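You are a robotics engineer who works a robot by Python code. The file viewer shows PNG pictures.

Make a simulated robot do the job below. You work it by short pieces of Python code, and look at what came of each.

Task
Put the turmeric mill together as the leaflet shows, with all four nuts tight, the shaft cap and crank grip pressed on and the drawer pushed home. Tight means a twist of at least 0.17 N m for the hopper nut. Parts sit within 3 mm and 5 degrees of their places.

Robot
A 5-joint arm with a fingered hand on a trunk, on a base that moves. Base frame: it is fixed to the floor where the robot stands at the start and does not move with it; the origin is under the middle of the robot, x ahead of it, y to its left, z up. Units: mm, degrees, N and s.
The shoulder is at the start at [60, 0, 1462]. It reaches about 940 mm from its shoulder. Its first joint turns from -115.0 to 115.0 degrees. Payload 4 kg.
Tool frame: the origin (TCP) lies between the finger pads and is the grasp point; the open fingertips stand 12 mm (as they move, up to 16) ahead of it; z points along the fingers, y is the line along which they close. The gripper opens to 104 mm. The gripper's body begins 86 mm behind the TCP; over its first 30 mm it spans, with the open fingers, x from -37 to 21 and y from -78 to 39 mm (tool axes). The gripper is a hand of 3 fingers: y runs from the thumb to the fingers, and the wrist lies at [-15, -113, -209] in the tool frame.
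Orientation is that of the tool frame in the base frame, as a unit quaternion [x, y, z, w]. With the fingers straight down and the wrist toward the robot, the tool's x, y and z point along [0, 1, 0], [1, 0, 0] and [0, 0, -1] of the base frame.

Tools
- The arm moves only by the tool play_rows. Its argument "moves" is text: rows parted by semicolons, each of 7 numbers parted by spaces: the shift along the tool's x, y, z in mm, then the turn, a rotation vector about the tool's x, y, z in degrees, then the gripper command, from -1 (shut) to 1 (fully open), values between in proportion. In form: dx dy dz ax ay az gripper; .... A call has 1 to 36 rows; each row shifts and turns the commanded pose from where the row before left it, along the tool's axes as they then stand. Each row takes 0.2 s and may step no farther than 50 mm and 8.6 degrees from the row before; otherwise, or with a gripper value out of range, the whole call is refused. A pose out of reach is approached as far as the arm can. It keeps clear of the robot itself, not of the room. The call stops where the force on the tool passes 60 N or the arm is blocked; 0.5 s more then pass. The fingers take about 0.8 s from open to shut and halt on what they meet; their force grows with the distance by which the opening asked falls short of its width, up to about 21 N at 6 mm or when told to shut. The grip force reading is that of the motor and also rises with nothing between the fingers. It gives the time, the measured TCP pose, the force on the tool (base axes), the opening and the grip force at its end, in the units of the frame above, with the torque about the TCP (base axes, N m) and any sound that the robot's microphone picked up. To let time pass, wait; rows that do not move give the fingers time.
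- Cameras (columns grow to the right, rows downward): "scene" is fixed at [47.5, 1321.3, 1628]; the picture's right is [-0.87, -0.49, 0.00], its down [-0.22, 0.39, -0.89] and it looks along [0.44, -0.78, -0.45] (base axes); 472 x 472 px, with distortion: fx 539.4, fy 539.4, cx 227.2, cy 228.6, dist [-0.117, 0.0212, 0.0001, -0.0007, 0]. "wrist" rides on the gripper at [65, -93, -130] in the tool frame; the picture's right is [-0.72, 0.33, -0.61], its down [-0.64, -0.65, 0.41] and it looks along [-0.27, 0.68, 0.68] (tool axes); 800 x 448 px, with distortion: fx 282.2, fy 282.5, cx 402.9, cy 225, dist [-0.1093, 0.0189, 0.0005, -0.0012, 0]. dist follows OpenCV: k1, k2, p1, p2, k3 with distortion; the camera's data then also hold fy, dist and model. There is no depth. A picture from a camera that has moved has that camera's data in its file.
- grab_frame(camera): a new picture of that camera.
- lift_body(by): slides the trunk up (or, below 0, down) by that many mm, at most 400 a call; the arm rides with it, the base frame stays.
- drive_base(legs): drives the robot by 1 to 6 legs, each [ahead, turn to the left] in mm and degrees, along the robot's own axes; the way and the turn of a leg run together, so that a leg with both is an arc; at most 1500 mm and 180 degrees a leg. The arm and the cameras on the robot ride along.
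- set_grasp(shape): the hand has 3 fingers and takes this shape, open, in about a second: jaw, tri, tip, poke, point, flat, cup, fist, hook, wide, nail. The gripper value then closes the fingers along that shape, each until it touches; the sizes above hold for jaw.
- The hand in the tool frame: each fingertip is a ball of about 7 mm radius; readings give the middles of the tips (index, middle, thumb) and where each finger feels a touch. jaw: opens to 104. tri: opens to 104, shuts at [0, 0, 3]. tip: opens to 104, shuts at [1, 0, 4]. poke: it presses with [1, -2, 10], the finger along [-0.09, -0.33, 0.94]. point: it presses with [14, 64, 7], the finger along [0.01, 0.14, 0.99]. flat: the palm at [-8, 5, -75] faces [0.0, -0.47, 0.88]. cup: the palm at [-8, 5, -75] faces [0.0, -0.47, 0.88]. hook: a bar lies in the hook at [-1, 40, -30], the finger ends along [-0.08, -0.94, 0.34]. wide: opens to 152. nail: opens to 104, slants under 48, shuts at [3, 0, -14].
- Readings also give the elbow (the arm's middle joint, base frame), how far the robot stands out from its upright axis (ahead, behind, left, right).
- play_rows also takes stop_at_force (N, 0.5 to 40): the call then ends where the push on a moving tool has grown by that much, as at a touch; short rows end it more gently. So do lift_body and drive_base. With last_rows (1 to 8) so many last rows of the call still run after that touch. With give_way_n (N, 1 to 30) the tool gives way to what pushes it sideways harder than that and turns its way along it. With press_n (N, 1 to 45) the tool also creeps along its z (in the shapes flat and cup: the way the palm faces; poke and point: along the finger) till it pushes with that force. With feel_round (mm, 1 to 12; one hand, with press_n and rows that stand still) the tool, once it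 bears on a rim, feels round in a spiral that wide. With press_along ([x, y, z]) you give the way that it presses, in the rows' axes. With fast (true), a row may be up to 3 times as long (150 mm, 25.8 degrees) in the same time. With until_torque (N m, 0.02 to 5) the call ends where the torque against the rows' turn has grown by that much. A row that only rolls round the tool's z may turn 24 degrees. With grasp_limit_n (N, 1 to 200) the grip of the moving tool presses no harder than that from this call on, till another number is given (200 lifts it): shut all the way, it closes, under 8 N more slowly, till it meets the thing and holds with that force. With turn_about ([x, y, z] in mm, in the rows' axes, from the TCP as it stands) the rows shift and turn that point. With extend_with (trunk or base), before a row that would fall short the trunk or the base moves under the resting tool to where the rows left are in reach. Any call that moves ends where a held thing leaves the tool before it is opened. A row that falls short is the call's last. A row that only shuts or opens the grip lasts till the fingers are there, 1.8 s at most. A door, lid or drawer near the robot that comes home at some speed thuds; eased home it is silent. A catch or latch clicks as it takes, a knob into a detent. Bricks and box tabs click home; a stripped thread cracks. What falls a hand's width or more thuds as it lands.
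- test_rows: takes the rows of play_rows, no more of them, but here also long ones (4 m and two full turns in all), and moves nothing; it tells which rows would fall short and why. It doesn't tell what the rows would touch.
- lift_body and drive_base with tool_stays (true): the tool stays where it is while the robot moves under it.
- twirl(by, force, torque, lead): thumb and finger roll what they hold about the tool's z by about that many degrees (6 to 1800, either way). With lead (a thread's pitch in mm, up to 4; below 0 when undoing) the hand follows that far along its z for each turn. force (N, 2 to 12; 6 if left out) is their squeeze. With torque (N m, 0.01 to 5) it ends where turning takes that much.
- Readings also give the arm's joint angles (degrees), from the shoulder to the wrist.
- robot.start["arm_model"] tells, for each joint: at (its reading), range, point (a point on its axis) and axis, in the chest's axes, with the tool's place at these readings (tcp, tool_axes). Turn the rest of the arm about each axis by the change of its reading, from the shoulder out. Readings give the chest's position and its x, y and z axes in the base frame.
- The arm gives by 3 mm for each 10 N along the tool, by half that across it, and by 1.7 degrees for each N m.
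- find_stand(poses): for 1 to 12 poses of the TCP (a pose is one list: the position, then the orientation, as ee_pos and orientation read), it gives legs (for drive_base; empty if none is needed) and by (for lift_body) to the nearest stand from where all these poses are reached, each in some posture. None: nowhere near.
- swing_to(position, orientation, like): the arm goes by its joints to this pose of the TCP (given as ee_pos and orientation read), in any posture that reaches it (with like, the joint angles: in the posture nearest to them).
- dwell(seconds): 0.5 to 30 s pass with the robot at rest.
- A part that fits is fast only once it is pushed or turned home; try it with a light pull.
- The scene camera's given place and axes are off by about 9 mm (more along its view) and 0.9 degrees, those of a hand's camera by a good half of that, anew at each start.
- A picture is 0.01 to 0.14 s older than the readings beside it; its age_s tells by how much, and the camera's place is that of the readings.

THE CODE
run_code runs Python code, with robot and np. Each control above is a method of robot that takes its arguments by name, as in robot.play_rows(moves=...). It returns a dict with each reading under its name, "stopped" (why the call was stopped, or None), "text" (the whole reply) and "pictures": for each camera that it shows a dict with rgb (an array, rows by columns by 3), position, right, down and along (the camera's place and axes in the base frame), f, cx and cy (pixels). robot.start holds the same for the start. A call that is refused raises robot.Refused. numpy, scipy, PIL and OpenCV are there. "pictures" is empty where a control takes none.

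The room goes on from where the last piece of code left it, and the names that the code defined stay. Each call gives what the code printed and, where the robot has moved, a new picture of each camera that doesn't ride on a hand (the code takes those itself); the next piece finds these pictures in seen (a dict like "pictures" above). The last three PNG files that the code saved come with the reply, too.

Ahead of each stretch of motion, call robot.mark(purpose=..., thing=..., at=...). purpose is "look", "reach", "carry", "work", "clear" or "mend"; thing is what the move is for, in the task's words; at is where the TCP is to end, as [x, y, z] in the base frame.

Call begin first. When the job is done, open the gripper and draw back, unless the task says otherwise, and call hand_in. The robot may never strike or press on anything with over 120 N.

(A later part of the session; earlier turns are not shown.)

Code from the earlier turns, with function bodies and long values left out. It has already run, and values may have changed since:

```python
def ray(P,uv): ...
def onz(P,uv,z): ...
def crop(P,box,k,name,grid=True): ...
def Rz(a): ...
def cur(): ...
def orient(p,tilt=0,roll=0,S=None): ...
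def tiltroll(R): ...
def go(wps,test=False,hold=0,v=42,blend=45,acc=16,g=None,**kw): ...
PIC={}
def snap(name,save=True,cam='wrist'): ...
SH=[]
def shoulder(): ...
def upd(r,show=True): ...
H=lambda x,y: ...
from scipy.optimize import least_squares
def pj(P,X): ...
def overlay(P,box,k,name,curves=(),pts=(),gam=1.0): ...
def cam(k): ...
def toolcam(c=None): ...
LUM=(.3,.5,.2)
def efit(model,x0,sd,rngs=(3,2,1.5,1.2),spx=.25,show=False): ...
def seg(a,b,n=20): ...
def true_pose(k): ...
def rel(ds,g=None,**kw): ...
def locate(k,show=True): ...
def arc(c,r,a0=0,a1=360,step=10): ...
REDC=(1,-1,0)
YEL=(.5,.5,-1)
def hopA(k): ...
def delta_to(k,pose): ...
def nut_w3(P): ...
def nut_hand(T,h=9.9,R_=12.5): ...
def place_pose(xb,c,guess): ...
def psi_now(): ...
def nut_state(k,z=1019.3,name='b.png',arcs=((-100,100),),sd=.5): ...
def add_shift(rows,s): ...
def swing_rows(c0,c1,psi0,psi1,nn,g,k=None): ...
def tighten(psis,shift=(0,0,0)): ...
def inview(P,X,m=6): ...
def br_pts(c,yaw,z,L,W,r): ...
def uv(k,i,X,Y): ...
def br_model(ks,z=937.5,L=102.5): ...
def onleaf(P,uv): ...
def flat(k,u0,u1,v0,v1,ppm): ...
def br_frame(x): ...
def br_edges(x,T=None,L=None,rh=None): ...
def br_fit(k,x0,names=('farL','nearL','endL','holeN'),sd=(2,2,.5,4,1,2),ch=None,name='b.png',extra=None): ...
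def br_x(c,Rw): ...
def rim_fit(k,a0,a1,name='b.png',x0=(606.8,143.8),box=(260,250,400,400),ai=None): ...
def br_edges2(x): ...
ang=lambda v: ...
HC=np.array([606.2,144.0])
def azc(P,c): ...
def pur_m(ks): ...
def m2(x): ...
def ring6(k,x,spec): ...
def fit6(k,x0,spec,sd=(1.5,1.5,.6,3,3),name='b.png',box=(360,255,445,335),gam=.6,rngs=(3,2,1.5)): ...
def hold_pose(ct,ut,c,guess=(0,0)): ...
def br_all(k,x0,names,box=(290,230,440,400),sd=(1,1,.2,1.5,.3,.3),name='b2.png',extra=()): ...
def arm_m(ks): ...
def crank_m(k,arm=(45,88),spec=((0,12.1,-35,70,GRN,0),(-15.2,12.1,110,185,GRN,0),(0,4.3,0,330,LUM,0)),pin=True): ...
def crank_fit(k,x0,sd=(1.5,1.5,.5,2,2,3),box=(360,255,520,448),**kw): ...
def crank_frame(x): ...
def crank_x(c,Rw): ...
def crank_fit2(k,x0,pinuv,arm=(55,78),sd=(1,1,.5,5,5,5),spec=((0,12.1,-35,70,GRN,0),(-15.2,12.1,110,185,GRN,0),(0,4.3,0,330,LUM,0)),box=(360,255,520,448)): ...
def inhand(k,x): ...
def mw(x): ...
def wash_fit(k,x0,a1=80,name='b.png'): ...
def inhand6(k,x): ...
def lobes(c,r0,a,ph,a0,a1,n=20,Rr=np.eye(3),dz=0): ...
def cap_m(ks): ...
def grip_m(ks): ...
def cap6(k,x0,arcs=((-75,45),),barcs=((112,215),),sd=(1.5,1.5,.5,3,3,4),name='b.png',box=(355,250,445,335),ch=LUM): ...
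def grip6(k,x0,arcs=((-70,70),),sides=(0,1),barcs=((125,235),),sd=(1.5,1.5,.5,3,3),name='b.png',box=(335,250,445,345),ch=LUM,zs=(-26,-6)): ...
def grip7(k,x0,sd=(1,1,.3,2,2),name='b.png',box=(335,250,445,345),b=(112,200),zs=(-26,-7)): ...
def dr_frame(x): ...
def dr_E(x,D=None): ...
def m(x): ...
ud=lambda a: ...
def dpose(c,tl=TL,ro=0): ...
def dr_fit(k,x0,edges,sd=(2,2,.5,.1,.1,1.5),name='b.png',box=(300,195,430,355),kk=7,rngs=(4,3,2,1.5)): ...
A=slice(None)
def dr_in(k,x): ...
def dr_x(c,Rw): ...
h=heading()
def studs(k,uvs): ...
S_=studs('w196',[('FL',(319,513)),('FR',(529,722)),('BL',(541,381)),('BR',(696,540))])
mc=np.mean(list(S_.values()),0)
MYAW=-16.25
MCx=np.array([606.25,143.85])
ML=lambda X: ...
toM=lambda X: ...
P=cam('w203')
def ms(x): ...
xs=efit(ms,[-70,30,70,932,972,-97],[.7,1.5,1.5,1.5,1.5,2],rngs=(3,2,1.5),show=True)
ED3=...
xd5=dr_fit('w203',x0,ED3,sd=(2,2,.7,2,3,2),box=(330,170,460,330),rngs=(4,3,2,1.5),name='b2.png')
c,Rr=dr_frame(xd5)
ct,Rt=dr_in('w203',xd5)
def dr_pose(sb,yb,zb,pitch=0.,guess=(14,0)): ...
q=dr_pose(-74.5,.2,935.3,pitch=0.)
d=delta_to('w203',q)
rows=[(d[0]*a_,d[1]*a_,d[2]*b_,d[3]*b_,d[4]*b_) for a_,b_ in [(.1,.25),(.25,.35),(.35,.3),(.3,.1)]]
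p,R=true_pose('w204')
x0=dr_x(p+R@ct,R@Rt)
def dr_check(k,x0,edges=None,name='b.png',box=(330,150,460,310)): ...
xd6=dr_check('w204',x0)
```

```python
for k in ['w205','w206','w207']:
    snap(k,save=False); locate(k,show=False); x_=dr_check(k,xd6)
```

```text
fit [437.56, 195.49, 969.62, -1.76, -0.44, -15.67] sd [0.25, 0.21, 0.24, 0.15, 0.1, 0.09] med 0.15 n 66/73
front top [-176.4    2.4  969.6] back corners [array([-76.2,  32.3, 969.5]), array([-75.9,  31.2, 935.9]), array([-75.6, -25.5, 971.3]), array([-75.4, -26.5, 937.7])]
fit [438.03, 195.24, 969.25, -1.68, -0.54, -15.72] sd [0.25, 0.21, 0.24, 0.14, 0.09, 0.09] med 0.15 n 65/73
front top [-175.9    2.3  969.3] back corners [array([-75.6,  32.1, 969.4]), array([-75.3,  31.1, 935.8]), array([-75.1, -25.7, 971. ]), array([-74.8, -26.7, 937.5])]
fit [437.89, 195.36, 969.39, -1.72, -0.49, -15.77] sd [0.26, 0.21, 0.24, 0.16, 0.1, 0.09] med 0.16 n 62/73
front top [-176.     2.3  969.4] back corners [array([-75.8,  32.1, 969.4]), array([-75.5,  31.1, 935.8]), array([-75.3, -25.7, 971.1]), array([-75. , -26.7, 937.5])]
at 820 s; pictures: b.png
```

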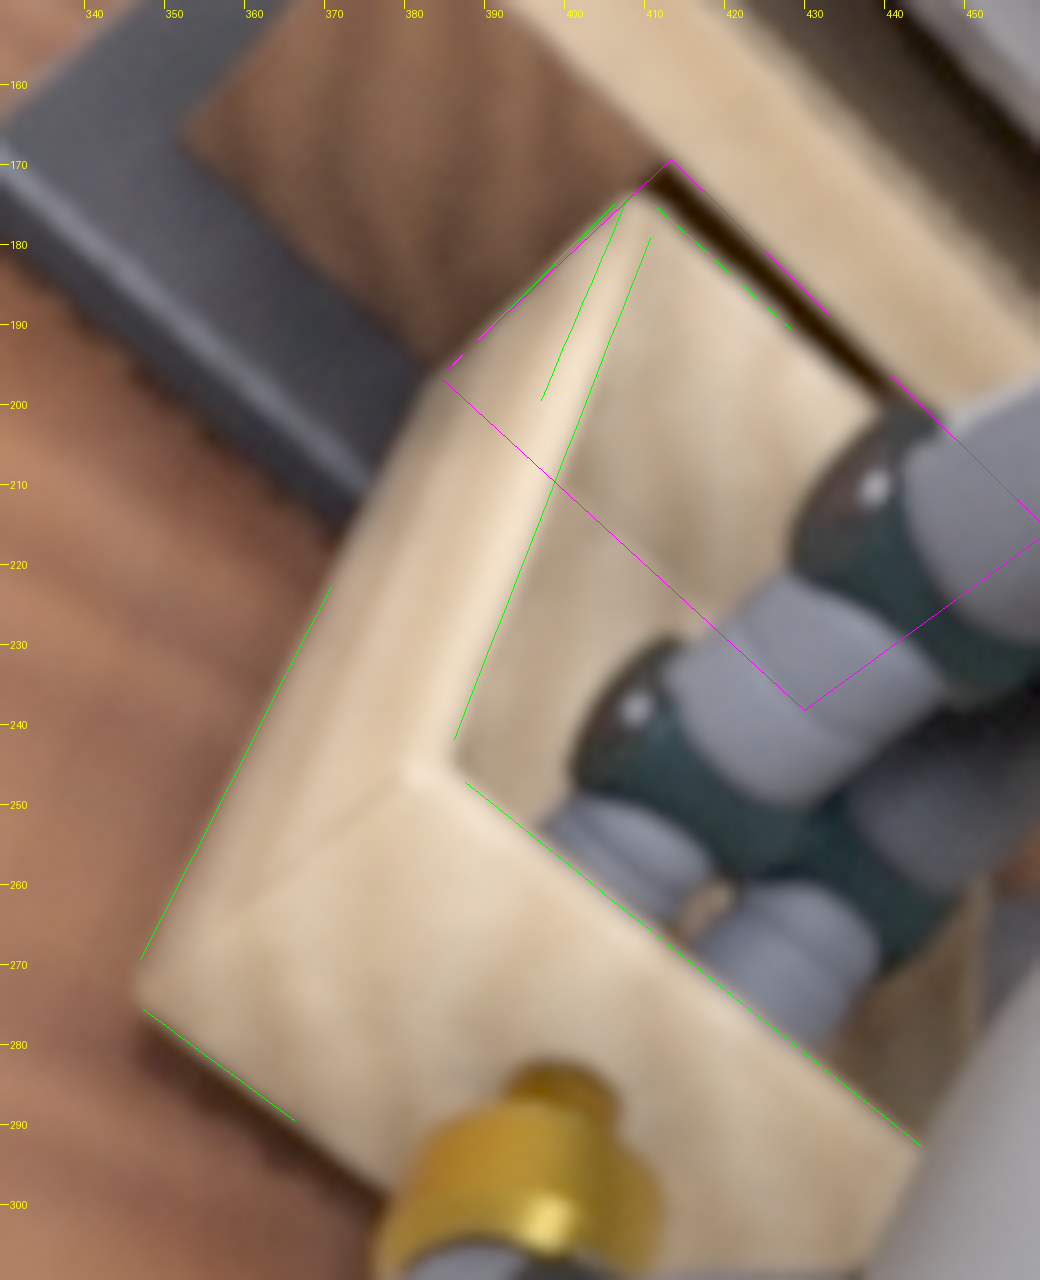

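```python
ct,Rt=dr_in('w204',xd6)
uM=np.array([*ud(MYAW),0]); nM=np.array([*ud(MYAW+90),0]); zM=np.array([0,0,1.])
dd=3*uM-2.0*nM-1.2*zM
r=rel([(*(dd*.5),-.15,.4),(*(dd*.5),-.15,.4)],stop_at_force=3)
snap('w208',save=False); locate('w208'); p,R=true_pose('w208'); x0=dr_x(p+R@ct,R@Rt); print(x0)
xd7=dr_check('w208',x0)
```

```text
t 820.6 p [436.1 192.3 957.9] az/tilt/roll -16.1 12.5 0.9 F [0.6, -0.9, 0.2] T [-0.03, 0.03, 0.0] w 19.8 gf 12.3 | stopped: None
    touch: [[8.1, 11.8, 3.2], [-9.5, 13.0, 2.3], [0.2, -12.3, 4.2]]
    joints allow a turn about the tool's z of: [0.0, 0.0]
leaflet 136 med 0.04 d [-0.59, 0.07, 0.01, -0.01, -0.02, -0.02] TCP [435.54 192.31 957.39]
[440.71 191.59 968.46  -1.31   0.13 -16.46]
fit [440.34, 191.67, 968.64, -0.93, -0.6, -15.76] sd [0.26, 0.22, 0.25, 0.15, 0.09, 0.09] med 0.16 n 66/73
front top [-172.7   -0.5  968.6] back corners [array([-72.4,  29.2, 969.2]), array([-72.1,  28.7, 935.6]), array([-71.9, -28.6, 970.2]), array([-71.6, -29.1, 936.6])]
at 821 s; pictures: scene, b.png
```

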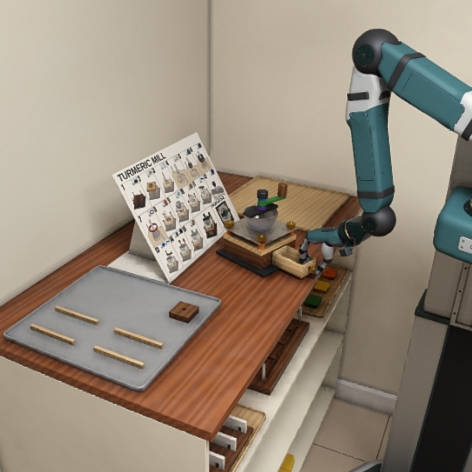

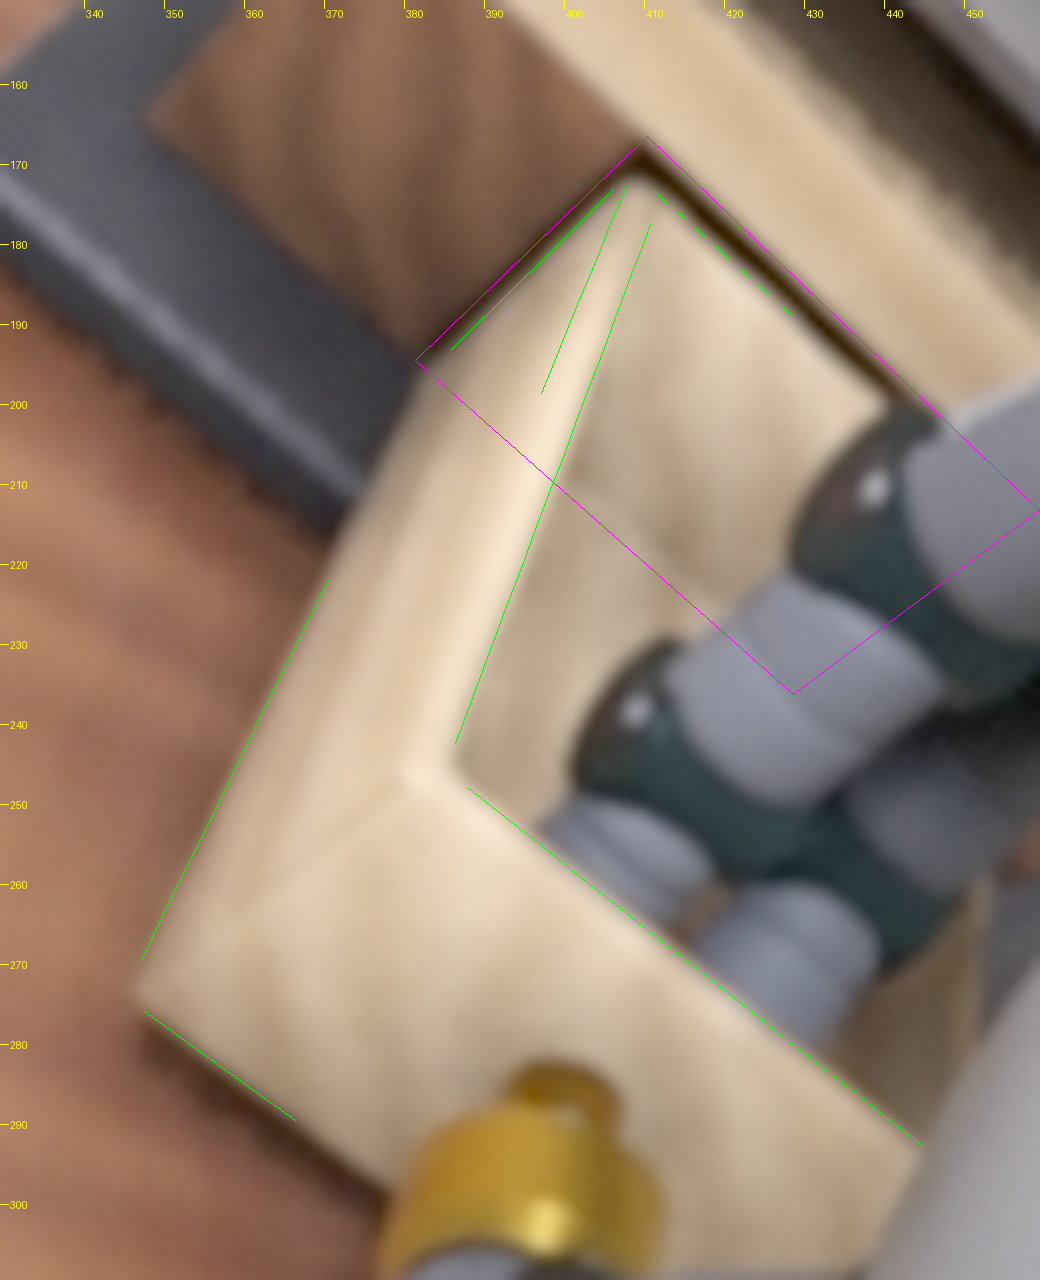

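```python
Tc=toolcam()
def on_x(uv,x_):
    d=np.array(ray(Tc,uv)).reshape(-1)[-3:]; return Tc['position']+d*(x_-Tc['position'][0])/d[0]
p,R=true_pose('w208')
for nme,uv,x_ in [('DIP',(405,233),9),('mid',(421,223),9),('PIP',(437,201),9),('prox',(465,190),9),('MCP',(505,166),9),('MCP2',(525,163),9),('back',(600,183),9)]:
    X=on_x(uv,x_); print(nme,X.round(1),toM(p+R@X).round(1))
print(toM(p))
```

```text
DIP [ 9.  50.3 14.2] [-125.2    7.3  954.7]
mid [ 9.  50.3 -3.5] [-129.1    7.1  971.9]
PIP [  9.   68.4 -12.9] [-113.5    6.8  985. ]
prox [  9.   57.3 -41.6] [-130.5    6.6 1010.6]
MCP [  9.   55.1 -71.1] [-139.1    6.3 1038.9]
MCP2 [  9.   44.6 -83.7] [-152.1    6.3 1049. ]
back [   9.     0.6 -112.4] [-201.3    6.5 1067.3]
[-177.45   -1.25  957.39]
at 821 s; pictures: none, as the robot has not moved
```

```python
robot.mark(purpose='work',thing='drawer',at=[484,178,955])
rows=[(*(2*uM),0,0)]*3+[(*(4.3*uM+.04*nM-.12*zM),0,0)]*10
r=rel(rows,stop_at_force=4)
snap('w209',save=False); locate('w209'); p,R=true_pose('w209'); print(toM(p))
ct,Rt=dr_in('w208',xd7); x0=dr_x(p+R@ct,R@Rt); print(x0)
ED4=[('lb',slice(0,9),YEL),('li',slice(0,7),LUM),('fbl',A,YEL),('fi',A,LUM)]
xd8=dr_check('w209',x0,ED4)
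```

```text
t 823.6 p [483.7 180.9 957.3] az/tilt/roll -16.1 12.5 0.9 F [-1.6, 0.8, 1.2] T [-0.05, 0.06, 0.03] w 19.8 gf 12.1 | stopped: None
    touch: [[8.5, 12.0, 2.5], [-9.2, 12.2, 1.8], [-0.3, -13.3, 3.4]]
    joints allow a turn about the tool's z of: [0.0, 0.0]
leaflet 131 med 0.04 d [-0.74, -0.74, -0.16, -0.02, 0.0, -0.05] TCP [483.15 179.75 957.14]
[-128.23    0.02  957.14]
[487.95 179.11 968.39  -0.95  -0.61 -15.73]
fit [488.0, 179.06, 968.2, -0.61, -2.15, -17.08] sd [0.41, 0.33, 0.36, 0.17, 0.38, 0.25] med 0.13 n 36/37
front top [-123.4    0.7  968.2] back corners [array([-22.5,  28.2, 971.7]), array([-21.3,  27.8, 938.1]), array([-23.4, -29.6, 972.3]), array([-22.1, -30. , 938.7])]
at 824 s; pictures: scene, b.png
```

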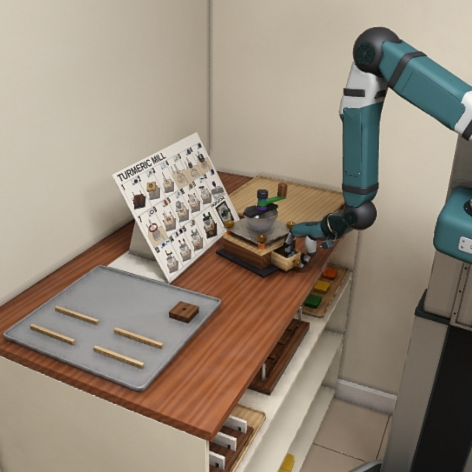

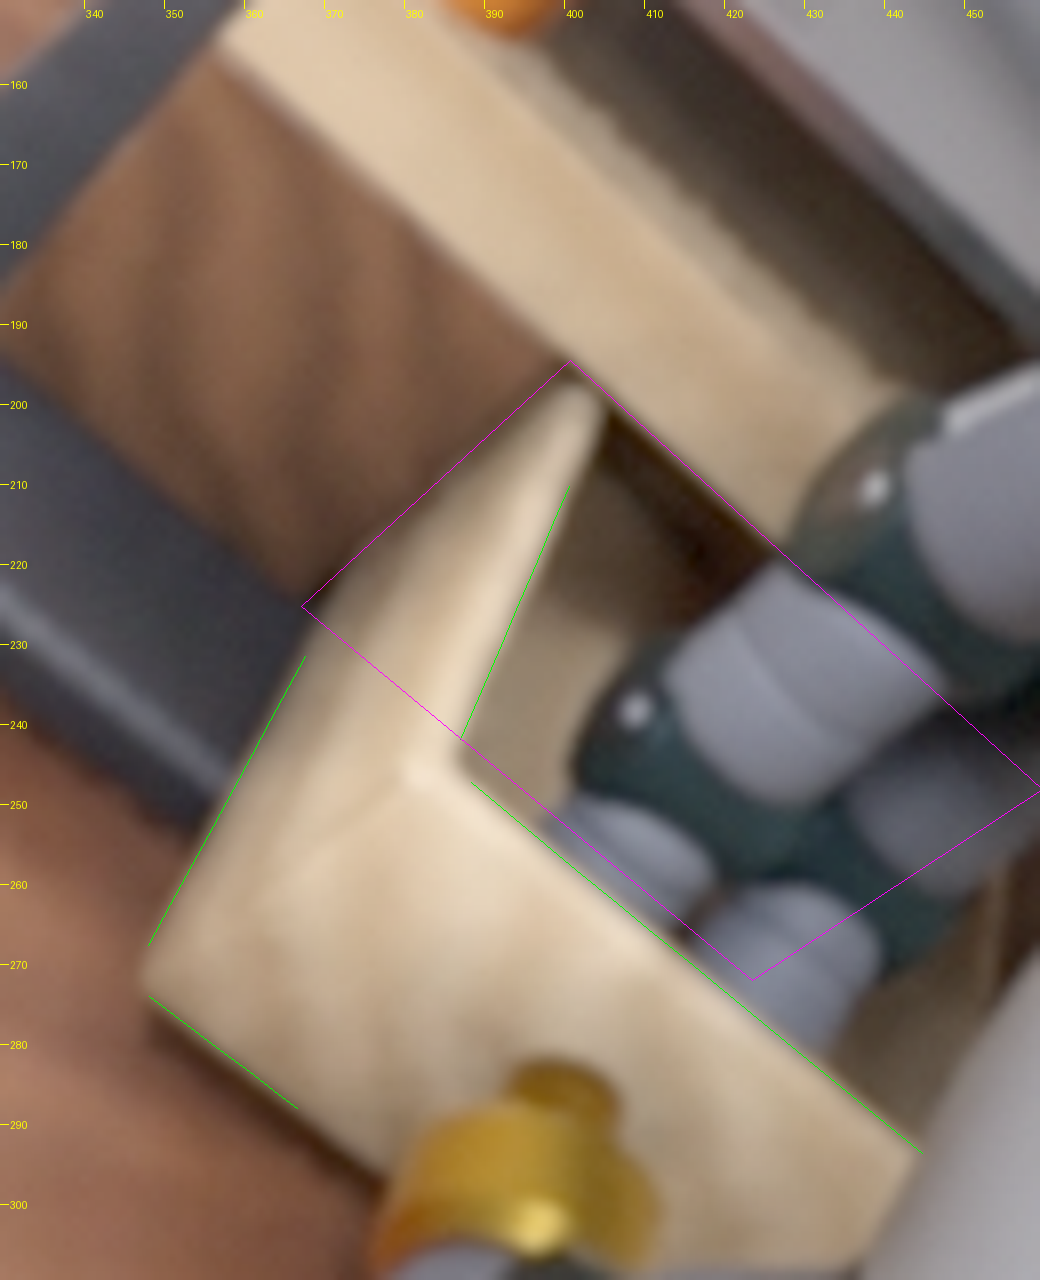

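```python
p,R=true_pose('w209'); pc,Rc_=cur(); off=pc-p; t0,r0=tiltroll(Rc_)
keysM=[(-129,957.2,t0,-.38),(-129,961,t0,-.36),(-130,972,t0+1,-.36),(-137,981,t0+4,-.45),(-151,981,t0+8.5,-.75),(-162,972,t0+13,-.97),(-164,960,t0+16,-.97),(-162,952.3,t0+17.5,-.97)]
wps=[(*(ML([s_,0,z_])+off),tl,r0,g_) for s_,z_,tl,g_ in keysM]
go(wps+[(*(ML([-100,0,952])+off),t0+17.5,r0,-.97)],test=True,v=12,acc=12,blend=3)
prev=np.array([*pc,t0,r0]); rows=[]
for w in wps:
    rows.append((*(np.array(w[:5])-prev),w[5])); prev=np.array(w[:5])
print(np.round(rows,1))
```

```text
17 rows: every row is in reach
fingertips at the last pose, as now bent (base frame): [[528.0, 175.0, 956.0], [524.0, 158.0, 957.0], [497.0, 175.0, 940.0]]
[[ -0.7   0.2   0.1   0.    0.   -0.4]
 [  0.    0.    3.8   0.    0.   -0.4]
 [ -1.    0.3  11.    1.    0.   -0.4]
 [ -6.7   2.    9.    3.    0.   -0.4]
 [-13.4   3.9   0.    4.5   0.   -0.8]
 [-10.6   3.1  -9.    4.5   0.   -1. ]
 [ -1.9   0.6 -12.    3.    0.   -1. ]
 [  1.9  -0.6  -7.7   1.5   0.   -1. ]]
at 824 s; pictures: scene
```

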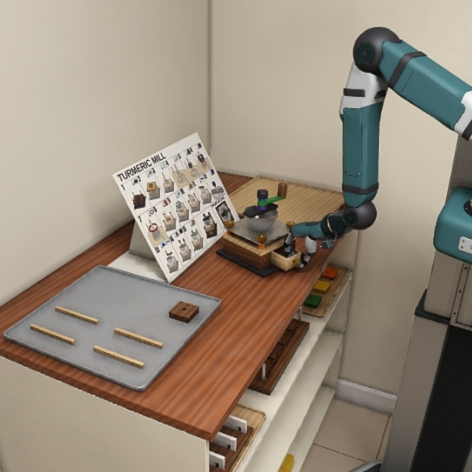

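```python
robot.mark(purpose='reach',thing='drawer knob',at=[451,189,952])
rows2=[(0,0,0,0,0,-.38),tuple(np.array(rows[0][:5])+np.array(rows[1][:5]))+(-.36,)]+rows[2:]
r=rel(rows2,grasp_limit_n=8); print(r['fingertips'])
snap('w210'); locate('w210'); p,R=true_pose('w210'); print(toM(p),[toM(p+R@np.array(f)).round(1) for f in r['fingertips']])
ED5=[('lb',slice(0,5),YEL),('li',slice(0,7),LUM),('fbl',A,YEL),('fi',slice(0,7),LUM)]
xd9=dr_check('w210',[*xd8[:2],967.5,0,0,-16.5],ED5,box=(330,170,460,330))
```

```text
t 826.3 p [450.2 189.1 950.2] az/tilt/roll -16.0 30.2 1.0 F [0.1, -0.1, 0.0] T [0.01, 0.03, 0.02] w 0.1 gf 0.0 | stopped: None
    joints allow a turn about the tool's z of: [0.0, 0.0]
[[9.0, 4.9, 5.4], [-7.8, 3.4, 4.2], [-0.2, -8.8, 3.9]]
leaflet 245 med 0.04 d [-0.5, -0.37, 0.22, -0.04, -0.01, -0.03] TCP [449.92 189.36 950.54]
[-162.82   -0.05  950.54] [array([-155.8,    9. ,  948.5]), array([-157.8,   -7.8,  948.5]), array([-168.5,   -0.1,  942.7])]
fit [487.07, 178.31, 967.8, 0.84, 0.09, -16.45] sd [0.56, 0.42, 0.36, 0.33, 0.74, 0.64] med 0.13 n 20/26
front top [-124.1   -0.3  967.8] back corners [array([-23.5,  28.3, 968.1]), array([-23.5,  28.8, 934.5]), array([-23.7, -29.5, 967.2]), array([-23.7, -29. , 933.6])]
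at 826 s; pictures: scene, w210.png, b.png
```

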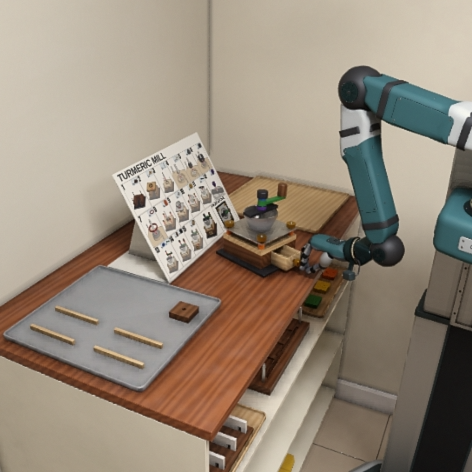

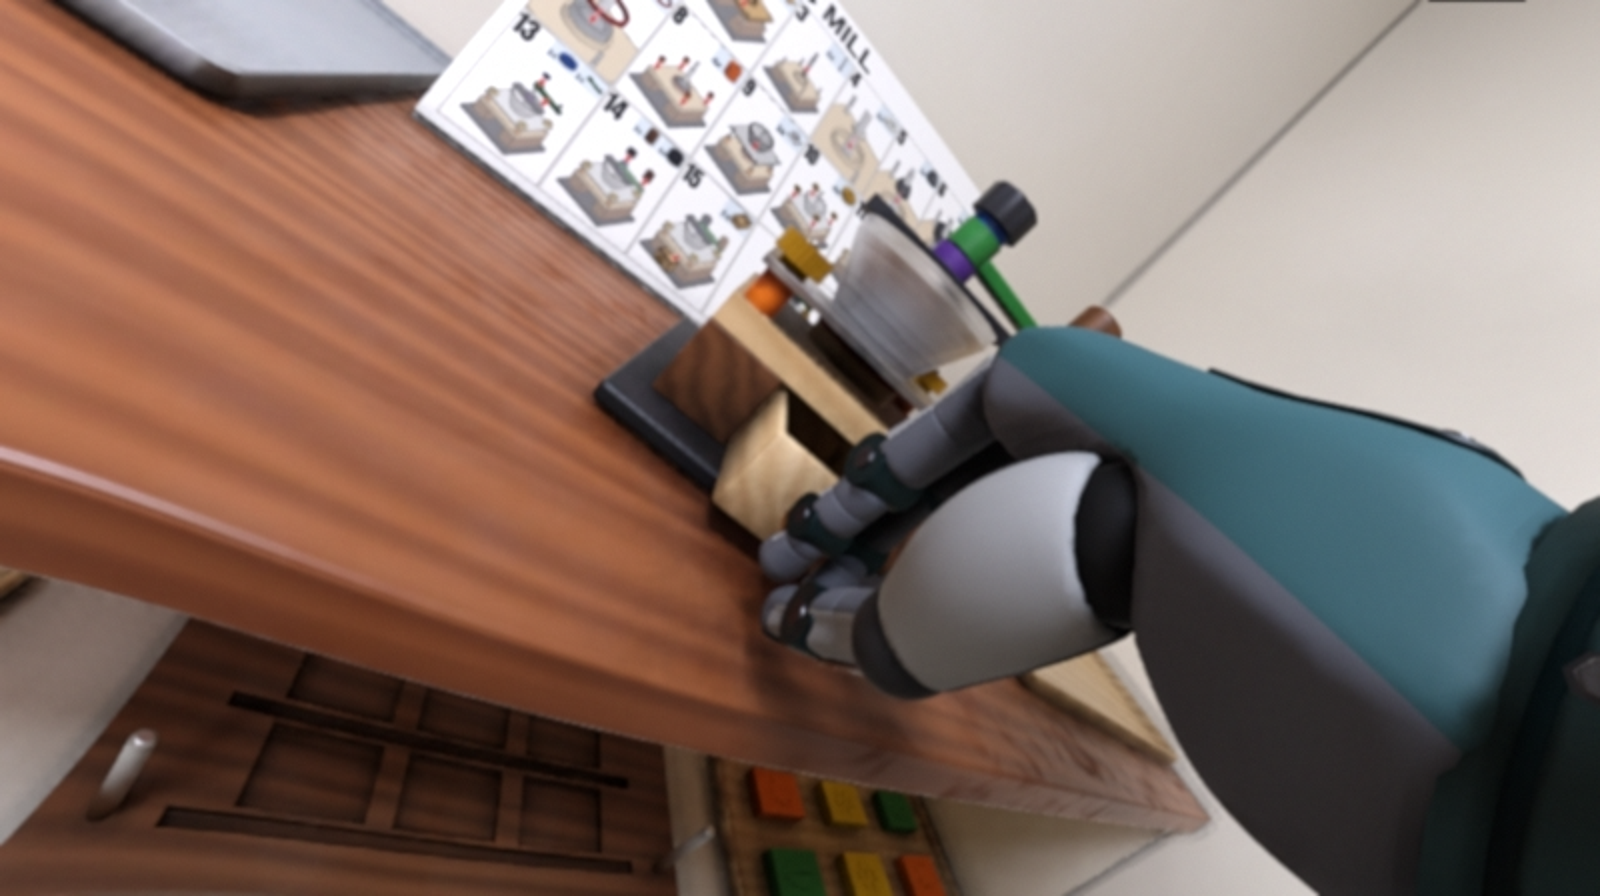

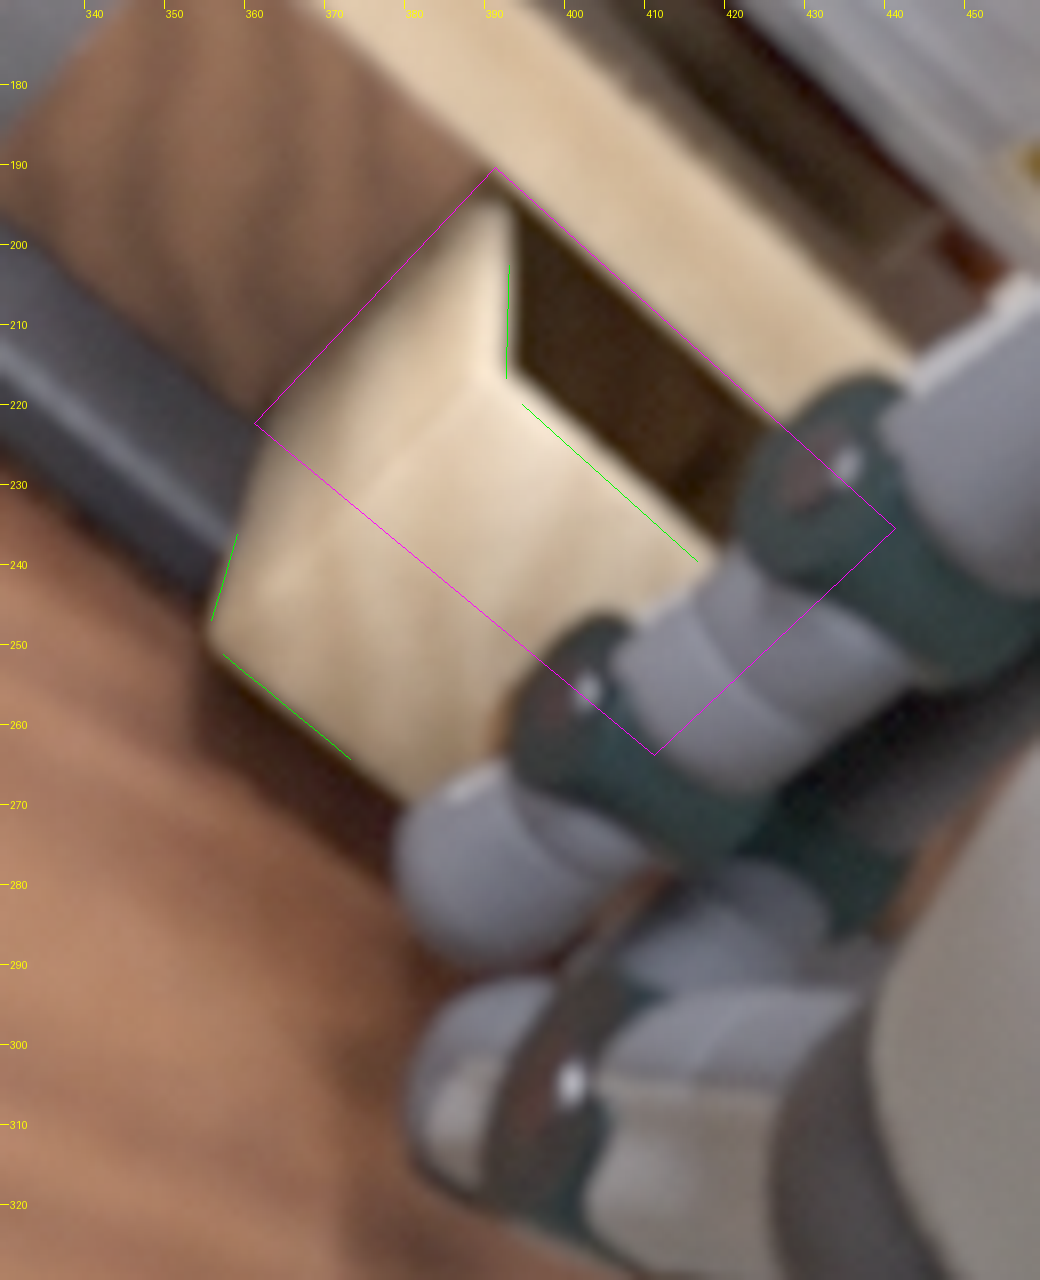

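```python
robot.mark(purpose='work',thing='drawer',at=[509,172,953])
rows=[(*(3*uM+1.3*zM),0,0)]*2+[(*(4.8*uM),0,0)]*9+[(*(3*uM),0,0)]*2+[(*(1.2*uM),0,0)]*11
r=rel(rows,stop_at_force=5); print(r['fingertips'])
snap('w211'); locate('w211'); p,R=true_pose('w211'); print(toM(p),[toM(p+R@np.array(f)).round(1) for f in r['fingertips']])
P=cam('w211'); slot=ML([[-69.8,30.3,934],[-69.8,30.3,972.1],[-69.8,-30.3,972.1],[-69.8,-30.3,934],[-69.8,30.3,934]])
fr=ML([[-69.8,28.9,934.2],[-69.8,28.9,967.8],[-69.8,-28.9,967.8],[-69.8,-28.9,934.2],[-69.8,28.9,934.2]])
overlay(PIC['w211'],(320,170,450,300),9,'b.png',[(pj(P,slot),1),pj(P,fr)],gam=.6)
```

```text
t 831.5 p [510.9 171.5 953.9] az/tilt/roll -16.0 30.2 1.0 F [-1.8, -0.5, 1.0] T [0.01, -0.04, 0.04] w 0.1 gf 8.4 | stopped: stopped in row 23: the force on the tool changed by as much as was asked; the commanded pose now lies on the row's line, as far along as the tool got
    joints allow a turn about the tool's z of: [0.0, 0.0]
    stopped in row 23: the force on the tool changed by as much as was asked; the commanded pose now lies on the row's line, as far along as the tool got
[[9.3, 2.4, 3.5], [-8.9, 0.3, 3.0], [-0.1, -4.7, 1.9]]
leaflet 226 med 0.03 d [0.61, -0.58, 0.32, -0.06, -0.01, -0.04] TCP [510.97 171.07 954.3 ]
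[-99.09  -0.52 954.3 ] [array([-95.2,   8.8, 952.6]), array([-97.4,  -9.4, 951.7]), array([-102.2,   -0.6,  950.3])]
at 831 s; pictures: scene, w211.png, b.png
```

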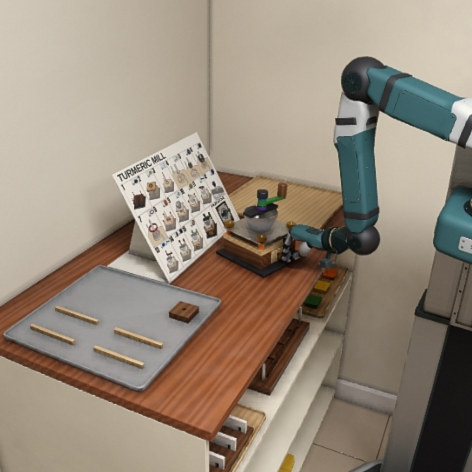

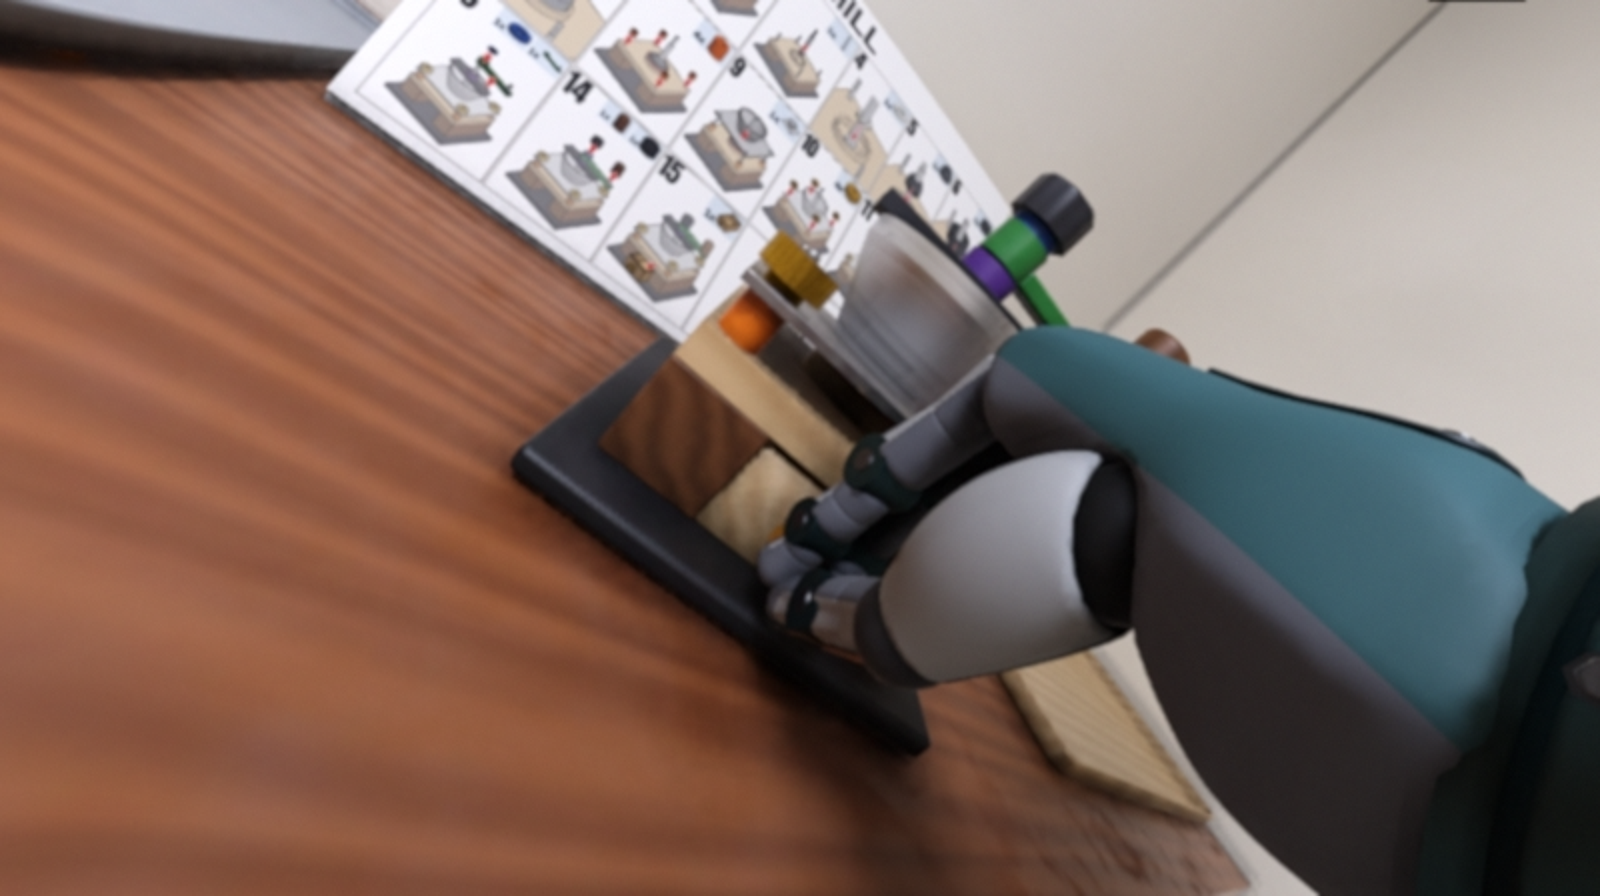

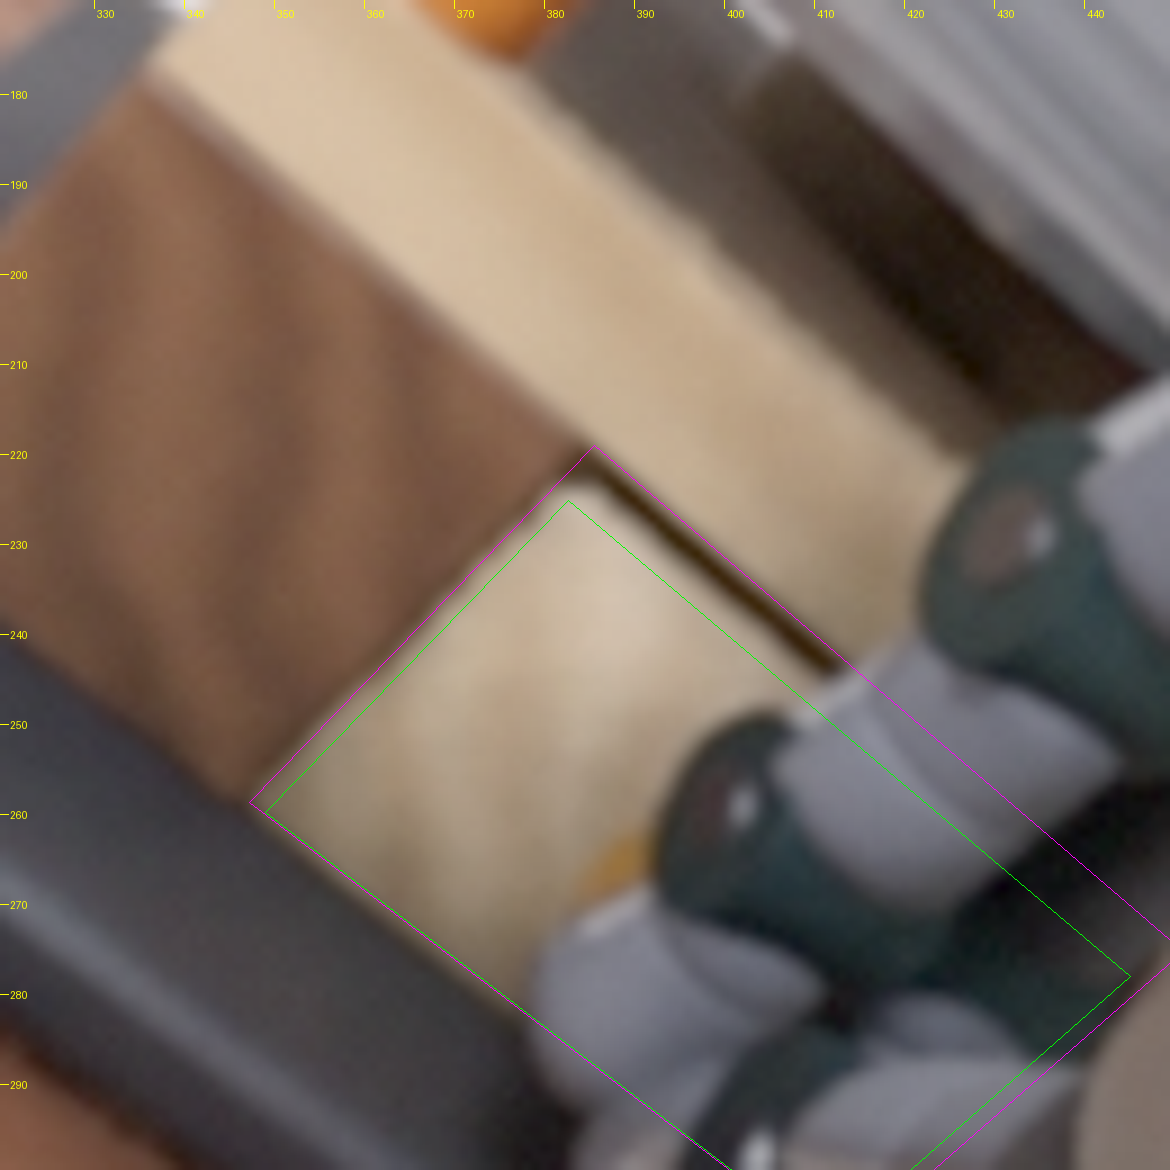

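```python
r=rel([(*(.7*uM),0,0)]*9+[(0,0,0)]*2,stop_at_force=7.5); print(r['fingertips'])
snap('w212',save=False); locate('w212'); p,R=true_pose('w212'); print(toM(p))
P=cam('w212')
def mf(x):
    return [(P,ML(seg([x[0],32,934],[x[0],67,934],12)),0,REDC),(P,ML(seg([x[1],27,934],[x[1],5,934],10)),0,REDC),(P,ML(seg([x[0],x[2],938],[x[0],x[2],969],10)),0,REDC)]
for k in ['w211','w212']:
    P=cam(k); x_=efit(mf,[-70.5,-70.5,70.3],[3,3,1],rngs=(3,2,1.5),show=True)
overlay(PIC['w212'],(290,160,450,300),8,'b.png',[pj(P,X) for _,X,_,_ in mf(x_)],gam=.6)
```

```text
t 833.6 p [511.7 171.3 954.7] az/tilt/roll -16.0 30.2 1.0 F [-4.1, -0.4, 1.6] T [0.01, 0.0, 0.01] w 0.1 gf 8.5 | stopped: stopped in row 8: the force on the tool changed by as much as was asked; the commanded pose now lies on the row's line, as far along as the tool got
    joints allow a turn about the tool's z of: [0.0, 0.0]
    stopped in row 8: the force on the tool changed by as much as was asked; the commanded pose now lies on the row's line, as far along as the tool got
[[8.5, 0.6, 2.7], [-8.8, 1.0, 2.6], [0.5, -5.9, 2.2]]
leaflet 226 med 0.03 d [0.61, -0.55, 0.43, -0.01, -0.02, -0.07] TCP [512.01 171.08 954.48]
[-98.1   -0.22 954.48]
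fit [-71.68, -71.08, 70.29] sd [0.19, 0.29, 0.06] med 0.12 n 32/32
fit [-71.54, -70.94, 70.29] sd [0.17, 0.36, 0.05] med 0.13 n 31/32
at 834 s; pictures: scene, b.png
```

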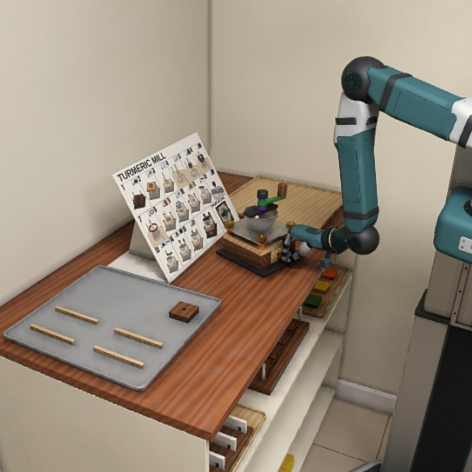

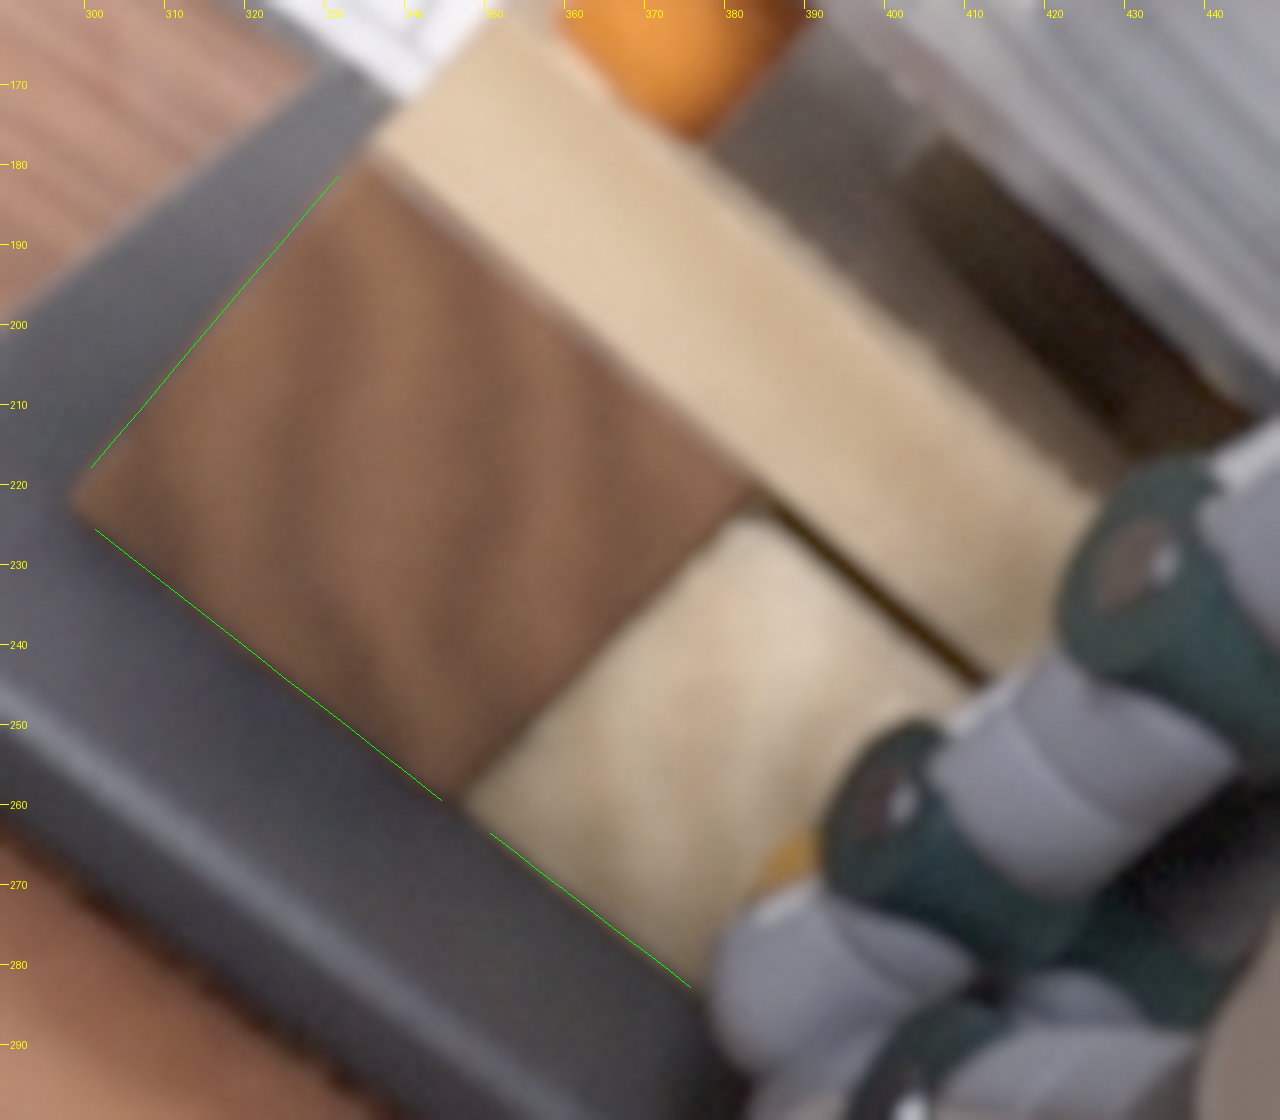

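```python
robot.mark(purpose='clear',thing='drawer',at=[440,240,1070])
wps=[(*(ML([-128,0,962])),27,1,-.9),(*(ML([-152,6,1000])),15,1,-.2),(440,225,1052,4,0,.7),(440,240,1070,0,0,1)]
go(wps,test=True,v=26,acc=10,blend=20)
r=go(wps,v=26,acc=10,blend=20)
snap('w213'); locate('w213')
crop(seen['scene'],(205,170,315,290),8,'s.png')
```

```text
11 rows: every row is in reach
fingertips at the last pose, as now bent (base frame): [[444.0, 248.0, 1066.0], [441.0, 230.0, 1067.0], [436.0, 240.0, 1066.0]]
t 836.3 p [ 441.5  239.2 1068.1] az/tilt/roll -9.5 0.1 -0.1 F [0.8, 0.6, 0.3] T [0.0, -0.01, 0.01] w 96.0 gf 0.1 | stopped: None
    joints allow a turn about the tool's z of: [0.0, 0.0]
leaflet 340 med 0.04 d [-0.65, -0.29, 0.01, 0.03, 0.02, -0.04] TCP [ 441.18  238.81 1068.2 ]
at 837 s; pictures: scene, w213.png, s.png
```

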